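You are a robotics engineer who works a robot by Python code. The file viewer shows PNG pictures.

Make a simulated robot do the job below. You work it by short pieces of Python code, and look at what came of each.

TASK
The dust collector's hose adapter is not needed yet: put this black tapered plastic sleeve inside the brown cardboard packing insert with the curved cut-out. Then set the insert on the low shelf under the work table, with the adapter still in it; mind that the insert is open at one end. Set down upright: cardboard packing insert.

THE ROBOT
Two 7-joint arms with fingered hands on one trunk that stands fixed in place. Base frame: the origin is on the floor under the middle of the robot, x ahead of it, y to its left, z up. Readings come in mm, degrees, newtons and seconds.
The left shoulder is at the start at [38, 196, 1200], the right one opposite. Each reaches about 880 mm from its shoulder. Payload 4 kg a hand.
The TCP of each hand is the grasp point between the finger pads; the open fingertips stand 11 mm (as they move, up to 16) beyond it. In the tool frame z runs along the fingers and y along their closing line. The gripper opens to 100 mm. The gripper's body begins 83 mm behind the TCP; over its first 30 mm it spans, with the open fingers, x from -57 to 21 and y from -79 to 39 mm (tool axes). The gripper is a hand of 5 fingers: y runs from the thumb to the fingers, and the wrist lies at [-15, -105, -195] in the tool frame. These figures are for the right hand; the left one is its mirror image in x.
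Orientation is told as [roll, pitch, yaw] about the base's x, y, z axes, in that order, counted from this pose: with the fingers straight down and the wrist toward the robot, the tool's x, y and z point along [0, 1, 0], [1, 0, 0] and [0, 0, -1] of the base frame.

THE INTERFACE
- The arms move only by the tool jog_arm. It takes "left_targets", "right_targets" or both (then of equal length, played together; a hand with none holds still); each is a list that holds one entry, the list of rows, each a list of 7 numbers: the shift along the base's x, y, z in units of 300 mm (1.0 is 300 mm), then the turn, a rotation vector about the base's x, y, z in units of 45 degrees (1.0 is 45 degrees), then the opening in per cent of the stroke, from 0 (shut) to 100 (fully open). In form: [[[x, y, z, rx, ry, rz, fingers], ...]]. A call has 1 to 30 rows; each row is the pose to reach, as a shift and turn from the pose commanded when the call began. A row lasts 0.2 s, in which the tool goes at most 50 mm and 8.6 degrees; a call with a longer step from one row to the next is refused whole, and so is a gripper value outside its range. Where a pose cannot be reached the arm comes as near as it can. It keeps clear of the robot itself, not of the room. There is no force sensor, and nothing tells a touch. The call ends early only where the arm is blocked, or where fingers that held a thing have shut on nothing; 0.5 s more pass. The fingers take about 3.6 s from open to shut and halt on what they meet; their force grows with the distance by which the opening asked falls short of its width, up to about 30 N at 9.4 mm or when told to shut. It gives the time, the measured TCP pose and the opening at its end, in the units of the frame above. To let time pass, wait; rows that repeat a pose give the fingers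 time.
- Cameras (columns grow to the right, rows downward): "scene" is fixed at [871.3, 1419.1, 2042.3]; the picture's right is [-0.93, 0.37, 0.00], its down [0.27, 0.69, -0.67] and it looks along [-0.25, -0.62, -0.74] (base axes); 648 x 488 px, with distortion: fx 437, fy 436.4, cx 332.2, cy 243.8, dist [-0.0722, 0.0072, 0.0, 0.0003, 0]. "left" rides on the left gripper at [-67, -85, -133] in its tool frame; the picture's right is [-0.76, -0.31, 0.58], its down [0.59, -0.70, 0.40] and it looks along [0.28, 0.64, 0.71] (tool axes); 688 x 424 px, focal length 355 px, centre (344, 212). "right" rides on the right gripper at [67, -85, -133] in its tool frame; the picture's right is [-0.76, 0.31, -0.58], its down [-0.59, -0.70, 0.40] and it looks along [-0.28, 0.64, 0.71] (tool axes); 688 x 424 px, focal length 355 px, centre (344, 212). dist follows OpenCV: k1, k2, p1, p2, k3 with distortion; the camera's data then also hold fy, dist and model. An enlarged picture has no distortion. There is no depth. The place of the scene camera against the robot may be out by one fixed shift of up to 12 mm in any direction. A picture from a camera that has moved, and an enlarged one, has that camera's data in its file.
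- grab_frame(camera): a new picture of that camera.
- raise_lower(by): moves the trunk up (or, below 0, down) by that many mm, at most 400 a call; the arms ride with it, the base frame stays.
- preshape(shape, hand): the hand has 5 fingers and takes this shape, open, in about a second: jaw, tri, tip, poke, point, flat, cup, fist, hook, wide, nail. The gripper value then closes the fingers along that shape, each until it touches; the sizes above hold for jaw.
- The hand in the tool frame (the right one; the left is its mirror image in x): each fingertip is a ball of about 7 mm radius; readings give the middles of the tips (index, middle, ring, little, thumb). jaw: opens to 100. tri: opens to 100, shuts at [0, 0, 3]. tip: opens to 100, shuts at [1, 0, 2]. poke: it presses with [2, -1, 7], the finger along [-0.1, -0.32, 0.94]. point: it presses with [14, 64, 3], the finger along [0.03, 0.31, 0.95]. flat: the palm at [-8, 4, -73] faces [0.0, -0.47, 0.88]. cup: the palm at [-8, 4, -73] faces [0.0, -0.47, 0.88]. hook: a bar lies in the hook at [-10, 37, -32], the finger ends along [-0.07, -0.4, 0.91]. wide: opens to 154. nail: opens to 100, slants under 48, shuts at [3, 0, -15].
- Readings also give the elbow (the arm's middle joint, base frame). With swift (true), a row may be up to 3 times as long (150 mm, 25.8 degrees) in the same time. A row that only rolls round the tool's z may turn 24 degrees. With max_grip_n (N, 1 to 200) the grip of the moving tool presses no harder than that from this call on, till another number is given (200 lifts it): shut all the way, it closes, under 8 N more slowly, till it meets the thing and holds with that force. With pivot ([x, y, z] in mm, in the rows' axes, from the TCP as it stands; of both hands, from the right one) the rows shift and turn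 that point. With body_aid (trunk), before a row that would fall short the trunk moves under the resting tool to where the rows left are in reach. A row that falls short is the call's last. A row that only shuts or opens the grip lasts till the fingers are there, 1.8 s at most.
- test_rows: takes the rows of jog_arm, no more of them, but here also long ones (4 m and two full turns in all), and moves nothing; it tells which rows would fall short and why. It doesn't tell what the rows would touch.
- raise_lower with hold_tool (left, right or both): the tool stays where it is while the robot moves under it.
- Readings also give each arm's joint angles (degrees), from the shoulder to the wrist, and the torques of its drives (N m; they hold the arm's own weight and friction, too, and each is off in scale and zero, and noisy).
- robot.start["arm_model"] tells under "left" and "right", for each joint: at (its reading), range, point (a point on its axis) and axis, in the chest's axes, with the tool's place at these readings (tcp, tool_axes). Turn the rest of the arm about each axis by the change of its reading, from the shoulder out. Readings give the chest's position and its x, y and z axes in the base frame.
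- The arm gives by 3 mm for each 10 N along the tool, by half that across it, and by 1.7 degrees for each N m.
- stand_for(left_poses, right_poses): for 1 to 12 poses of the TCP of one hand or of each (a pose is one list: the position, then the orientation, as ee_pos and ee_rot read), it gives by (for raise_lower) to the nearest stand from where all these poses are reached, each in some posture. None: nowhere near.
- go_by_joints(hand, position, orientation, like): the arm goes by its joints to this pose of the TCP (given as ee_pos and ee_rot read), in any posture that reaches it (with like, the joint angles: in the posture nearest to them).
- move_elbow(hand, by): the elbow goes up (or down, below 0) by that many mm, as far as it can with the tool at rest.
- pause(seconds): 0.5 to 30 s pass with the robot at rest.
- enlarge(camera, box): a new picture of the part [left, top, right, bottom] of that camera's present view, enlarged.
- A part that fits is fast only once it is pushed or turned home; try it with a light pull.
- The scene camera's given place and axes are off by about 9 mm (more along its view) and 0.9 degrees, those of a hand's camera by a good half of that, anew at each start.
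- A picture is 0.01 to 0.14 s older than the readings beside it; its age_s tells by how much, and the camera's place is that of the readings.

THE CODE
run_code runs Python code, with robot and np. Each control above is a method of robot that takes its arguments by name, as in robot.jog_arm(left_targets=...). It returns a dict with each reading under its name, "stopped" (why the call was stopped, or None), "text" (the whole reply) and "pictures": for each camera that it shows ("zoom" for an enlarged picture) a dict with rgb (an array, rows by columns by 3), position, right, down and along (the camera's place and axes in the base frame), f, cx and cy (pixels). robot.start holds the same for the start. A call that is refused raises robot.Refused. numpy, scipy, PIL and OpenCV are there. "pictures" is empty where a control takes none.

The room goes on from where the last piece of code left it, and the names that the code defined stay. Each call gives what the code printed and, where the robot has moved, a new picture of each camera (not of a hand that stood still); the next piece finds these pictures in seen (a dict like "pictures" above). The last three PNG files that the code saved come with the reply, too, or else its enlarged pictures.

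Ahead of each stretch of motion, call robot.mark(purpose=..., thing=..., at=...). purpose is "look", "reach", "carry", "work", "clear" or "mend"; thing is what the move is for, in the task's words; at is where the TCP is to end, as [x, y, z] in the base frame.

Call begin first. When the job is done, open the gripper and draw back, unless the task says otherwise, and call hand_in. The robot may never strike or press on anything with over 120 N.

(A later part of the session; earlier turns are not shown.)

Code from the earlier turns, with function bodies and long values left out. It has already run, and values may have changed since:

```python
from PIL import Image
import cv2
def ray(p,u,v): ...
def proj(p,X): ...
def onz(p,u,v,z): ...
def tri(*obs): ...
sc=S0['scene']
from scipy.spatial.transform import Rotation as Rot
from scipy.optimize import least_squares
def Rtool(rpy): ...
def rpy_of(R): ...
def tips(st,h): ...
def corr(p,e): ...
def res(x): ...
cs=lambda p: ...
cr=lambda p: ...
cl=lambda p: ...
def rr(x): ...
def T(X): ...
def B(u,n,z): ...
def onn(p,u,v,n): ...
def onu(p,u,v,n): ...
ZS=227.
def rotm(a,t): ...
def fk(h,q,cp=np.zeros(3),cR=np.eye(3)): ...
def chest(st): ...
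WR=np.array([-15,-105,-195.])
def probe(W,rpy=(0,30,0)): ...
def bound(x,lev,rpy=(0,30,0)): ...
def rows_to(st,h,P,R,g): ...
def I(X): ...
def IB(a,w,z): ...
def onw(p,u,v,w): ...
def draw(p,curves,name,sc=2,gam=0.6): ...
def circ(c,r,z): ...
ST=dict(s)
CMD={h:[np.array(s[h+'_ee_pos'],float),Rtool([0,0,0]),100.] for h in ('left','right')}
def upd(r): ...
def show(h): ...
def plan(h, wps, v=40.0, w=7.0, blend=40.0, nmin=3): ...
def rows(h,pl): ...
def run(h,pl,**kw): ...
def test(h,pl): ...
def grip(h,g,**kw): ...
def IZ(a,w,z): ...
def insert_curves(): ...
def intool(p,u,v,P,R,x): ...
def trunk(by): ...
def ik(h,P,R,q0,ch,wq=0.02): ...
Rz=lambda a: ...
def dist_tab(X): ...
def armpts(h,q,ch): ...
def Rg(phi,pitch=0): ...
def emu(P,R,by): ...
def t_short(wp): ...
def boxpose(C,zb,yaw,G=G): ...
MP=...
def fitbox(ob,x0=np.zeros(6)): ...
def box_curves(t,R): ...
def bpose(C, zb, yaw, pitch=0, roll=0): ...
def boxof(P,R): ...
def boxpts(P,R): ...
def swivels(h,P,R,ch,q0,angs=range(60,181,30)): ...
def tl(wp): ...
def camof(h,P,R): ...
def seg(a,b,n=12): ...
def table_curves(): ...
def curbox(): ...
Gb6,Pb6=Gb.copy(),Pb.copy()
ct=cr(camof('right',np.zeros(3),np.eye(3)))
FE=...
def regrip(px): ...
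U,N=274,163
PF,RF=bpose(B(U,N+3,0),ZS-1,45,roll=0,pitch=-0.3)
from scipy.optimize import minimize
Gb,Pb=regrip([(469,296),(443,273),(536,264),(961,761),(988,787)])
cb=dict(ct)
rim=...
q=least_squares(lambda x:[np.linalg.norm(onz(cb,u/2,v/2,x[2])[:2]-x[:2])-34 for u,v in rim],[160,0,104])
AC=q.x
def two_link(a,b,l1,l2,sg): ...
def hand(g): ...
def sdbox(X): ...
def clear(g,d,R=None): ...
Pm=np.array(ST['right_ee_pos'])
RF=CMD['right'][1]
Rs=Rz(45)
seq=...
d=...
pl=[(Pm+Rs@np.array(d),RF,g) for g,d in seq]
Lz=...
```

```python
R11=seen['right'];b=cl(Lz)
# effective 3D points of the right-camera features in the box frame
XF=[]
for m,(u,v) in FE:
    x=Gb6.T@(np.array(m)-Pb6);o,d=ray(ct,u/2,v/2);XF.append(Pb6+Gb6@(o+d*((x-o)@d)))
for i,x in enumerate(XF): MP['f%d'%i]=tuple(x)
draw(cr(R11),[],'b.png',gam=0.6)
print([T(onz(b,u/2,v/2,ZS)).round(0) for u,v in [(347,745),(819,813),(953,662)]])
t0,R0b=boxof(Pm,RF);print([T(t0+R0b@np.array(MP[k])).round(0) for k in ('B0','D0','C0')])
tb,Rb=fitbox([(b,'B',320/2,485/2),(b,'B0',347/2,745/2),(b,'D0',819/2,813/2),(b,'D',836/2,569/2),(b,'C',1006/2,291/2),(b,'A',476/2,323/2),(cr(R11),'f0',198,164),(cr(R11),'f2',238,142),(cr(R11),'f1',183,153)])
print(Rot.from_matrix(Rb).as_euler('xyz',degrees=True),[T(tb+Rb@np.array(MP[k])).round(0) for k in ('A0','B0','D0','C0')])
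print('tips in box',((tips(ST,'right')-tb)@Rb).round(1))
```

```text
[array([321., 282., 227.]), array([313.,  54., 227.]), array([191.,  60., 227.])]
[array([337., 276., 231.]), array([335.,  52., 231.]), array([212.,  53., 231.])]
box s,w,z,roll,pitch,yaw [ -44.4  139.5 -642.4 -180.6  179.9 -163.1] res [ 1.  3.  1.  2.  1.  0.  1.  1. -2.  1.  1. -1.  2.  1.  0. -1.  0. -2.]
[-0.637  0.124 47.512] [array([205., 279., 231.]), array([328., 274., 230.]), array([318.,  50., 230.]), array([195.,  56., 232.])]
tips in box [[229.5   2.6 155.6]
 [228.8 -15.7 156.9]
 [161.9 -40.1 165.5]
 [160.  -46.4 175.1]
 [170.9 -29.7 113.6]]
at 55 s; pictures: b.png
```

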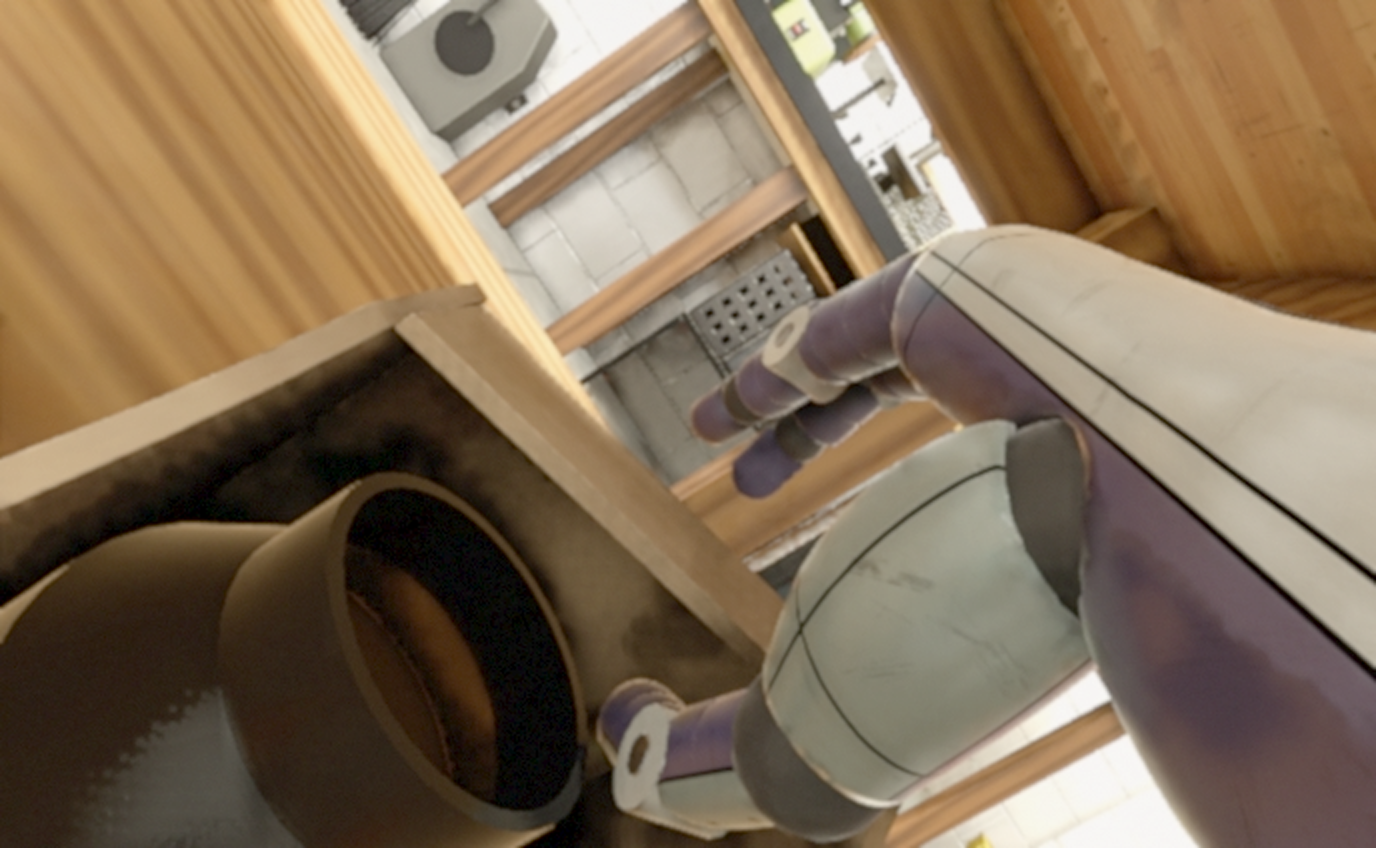

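```python
Pc=np.array(ST['right_ee_pos']);Pb=Rb.T@(Pc-tb);Gb=Rb.T@Rtool(ST['right_ee_rot'])
P0=CMD['right'][0]
ds=[(-4,0,2),(-11,0,4),(-21,0,8),(-33,0,15),(-47,0,28),(-63,1,48),(-84,2,72),(-112,3,90),(-147,3,98),(-185,2,100),(-222,0,100),(-252,-3,100),(-272,-6,100),(-280,-8,100)]
print([round(float(min(c.min() for c in clear(58,Rb.T@Rs@np.array(d,float)))),1) for d in [(0,0,0)]+ds])
pl=[(P0+Rs@np.array(d),RF,58 if i<7 else min(100,58+6*(i-6))) for i,d in enumerate(ds)]
print([round(float(min(c.min() for c in clear(p[2],Rb.T@Rs@np.array(d,float)))),1) for d,p in zip(ds,pl)],T(pl[-1][0]),pl[-1][0]+RF@WR)
robot.mark(purpose='clear',thing='cardboard packing insert',at=pl[-1][0].round().tolist())
if test('right',pl):
    r=run('right',pl)
    print(T(ST['right_elbow']))
    Lz=robot.enlarge(camera='left',box=[380,20,560,180])['pictures']['zoom']
    draw(cl(Lz),box_curves(tb,Rb),'a.png',gam=0.6)
    Lf=robot.grab_frame(camera='left')['pictures']['left'];draw(cl(Lf),[],'b.png',gam=0.7)
    Sf=robot.grab_frame(camera='scene')['pictures']['scene']
    d=cv2.absdiff(cv2.GaussianBlur(Sf['rgb'],(3,3),0),cv2.GaussianBlur(sc['rgb'],(3,3),0));Image.fromarray(np.clip(d.astype(int)*3,0,255).astype(np.uint8)).save('c.png')
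```

```text
[3.0, 4.6, 6.4, 10.4, 18.0, 26.5, 44.0, 68.3, 76.9, 71.9, 65.7, 71.0, 85.8, 99.0, 104.7]
[4.6, 6.4, 10.4, 18.0, 26.5, 44.0, 68.3, 74.6, 66.8, 59.7, 67.9, 86.6, 102.9, 110.5] [242.205 -28.31  467.   ] [171.264 -14.718 560.62 ]
14 rows: every row is in reach
right fingertips at the last pose, as now bent (base frame): [[301.0, 181.0, 485.0], [315.0, 168.0, 487.0], [287.0, 104.0, 496.0], [290.0, 97.0, 505.0], [286.0, 116.0, 444.0]]
t 58.6 stopped None
  right_ee_pos [293.9, 143.0, 466.8]
  right_ee_rot [-21.5, -34.8, 68.8]
  right_width 99.2
  right_fingertips [[9.3, 54.8, -0.7], [-8.0, 56.9, 3.7], [-24.6, -17.2, -41.1], [-33.1, -15.0, -48.8], [-0.6, -57.5, 3.2]]
  right_joint angles [34.9, 28.1, -97.4, 119.0, -57.3, -47.3, 57.9]
  right_joint torques [5.88, -1.98, 0.64, 7.73, -0.63, 0.17, 0.03]
  right_elbow [197.8, -328.5, 595.0]
  chest [98.8, -1.1, 906.6] [0.3303, 0.0001, 0.9439] cmd [294.717 144.247 467.   ] [-21.581 -34.766  68.848]
[ -23.547 -431.123  595.   ]
at 59 s; pictures: scene, right, a.png, b.png, c.png
```

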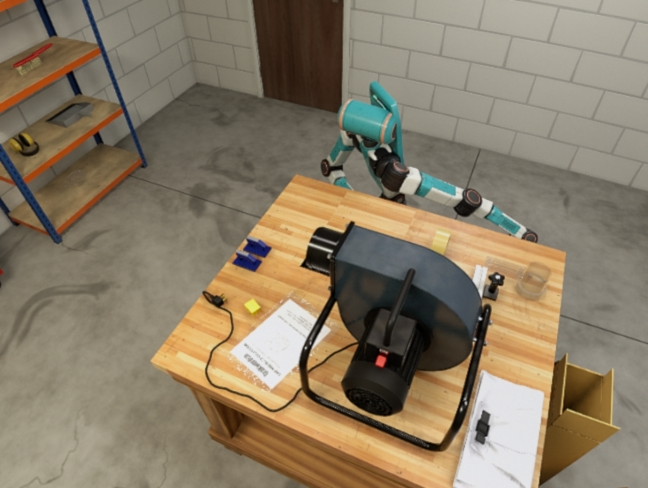

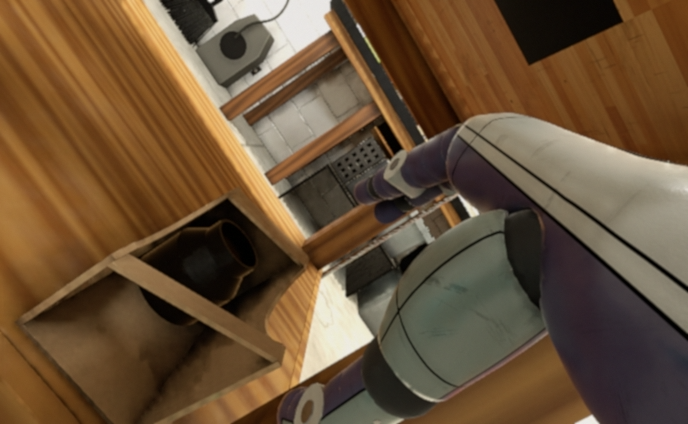

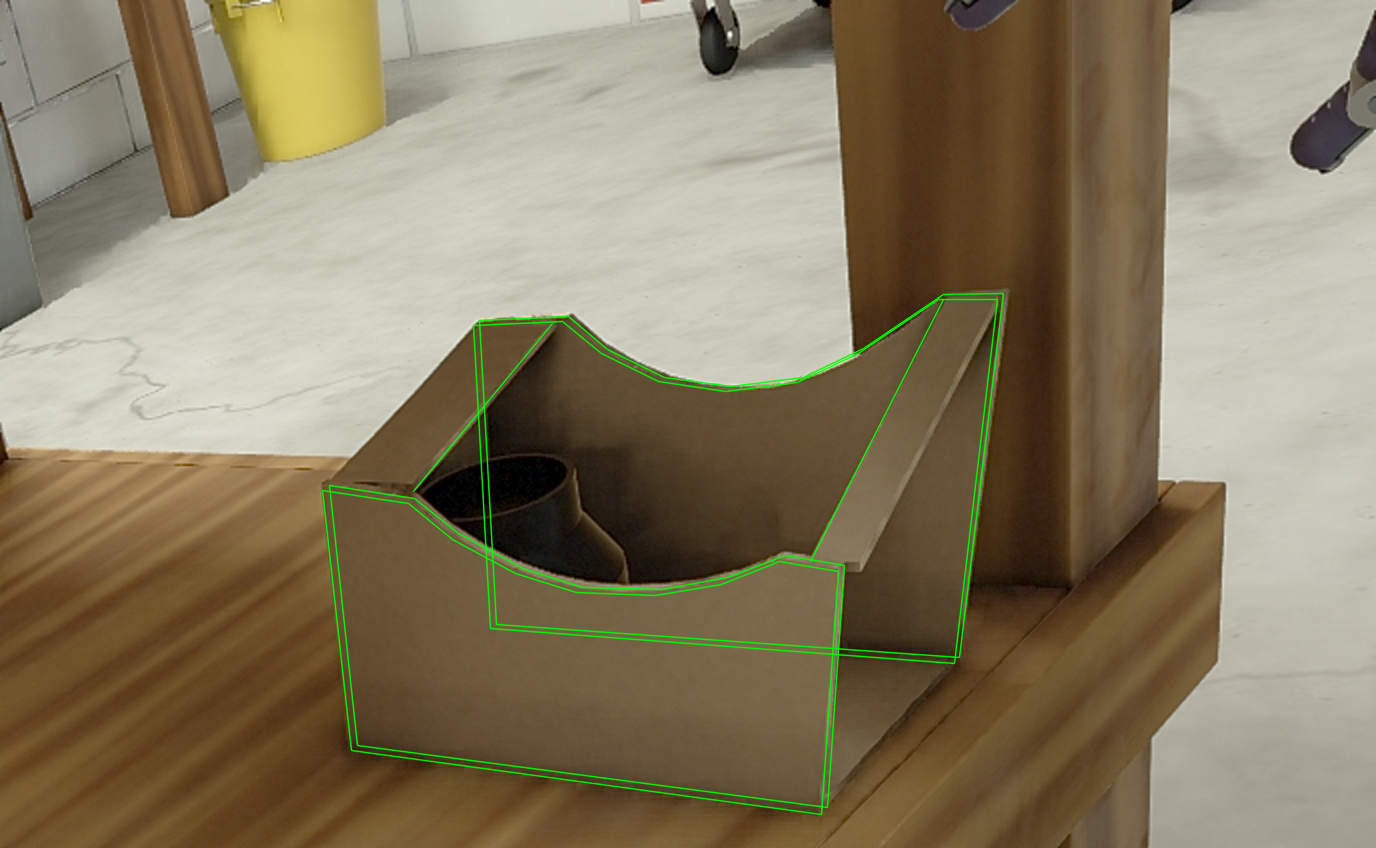

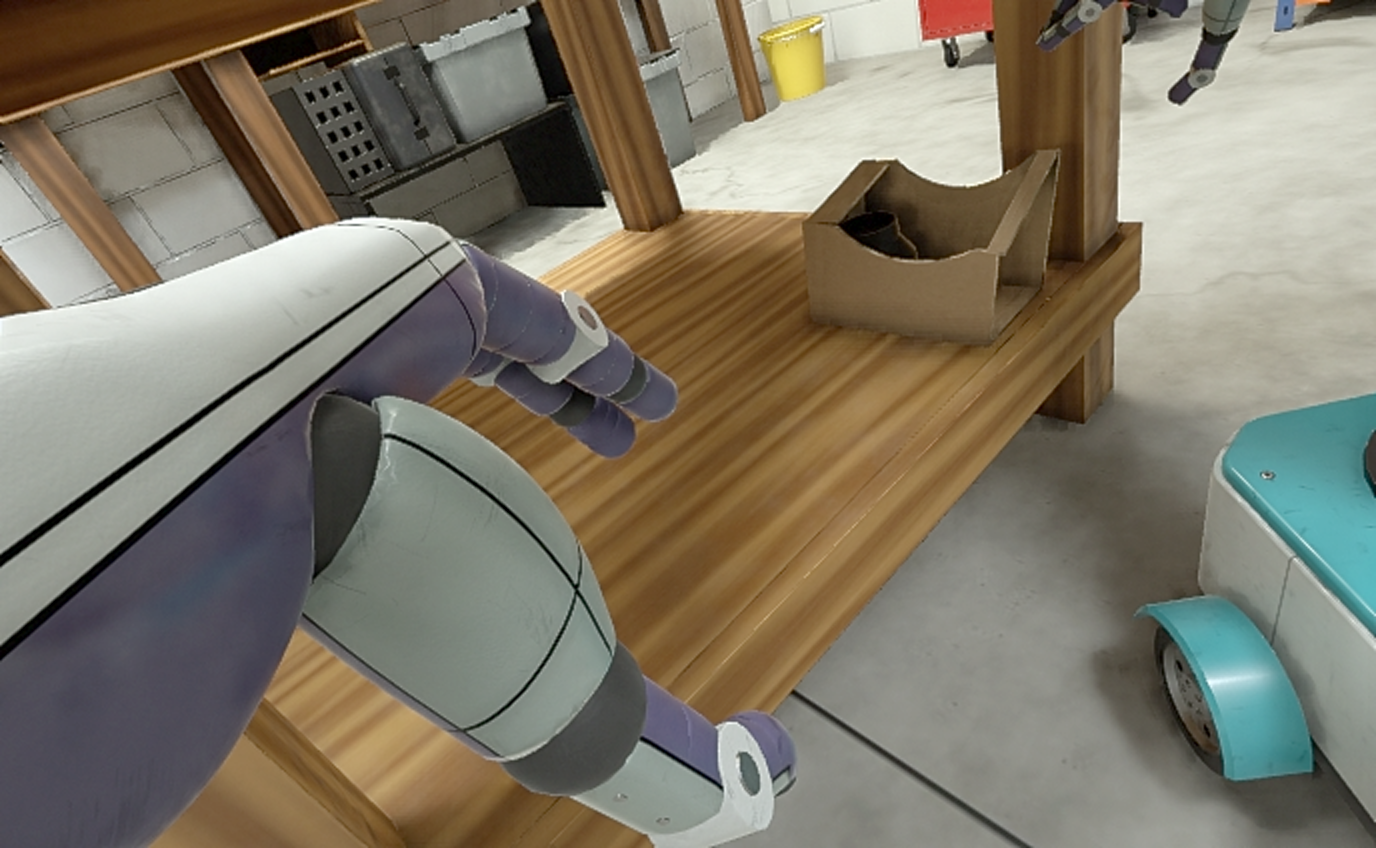

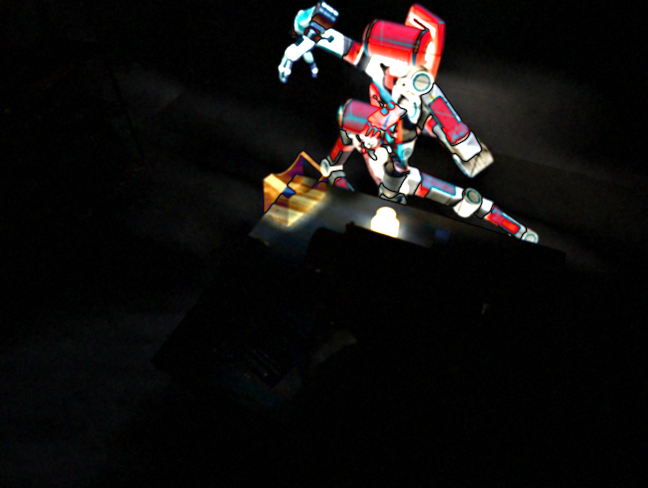

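Request:
hand_in()

```text
Handed in.
```

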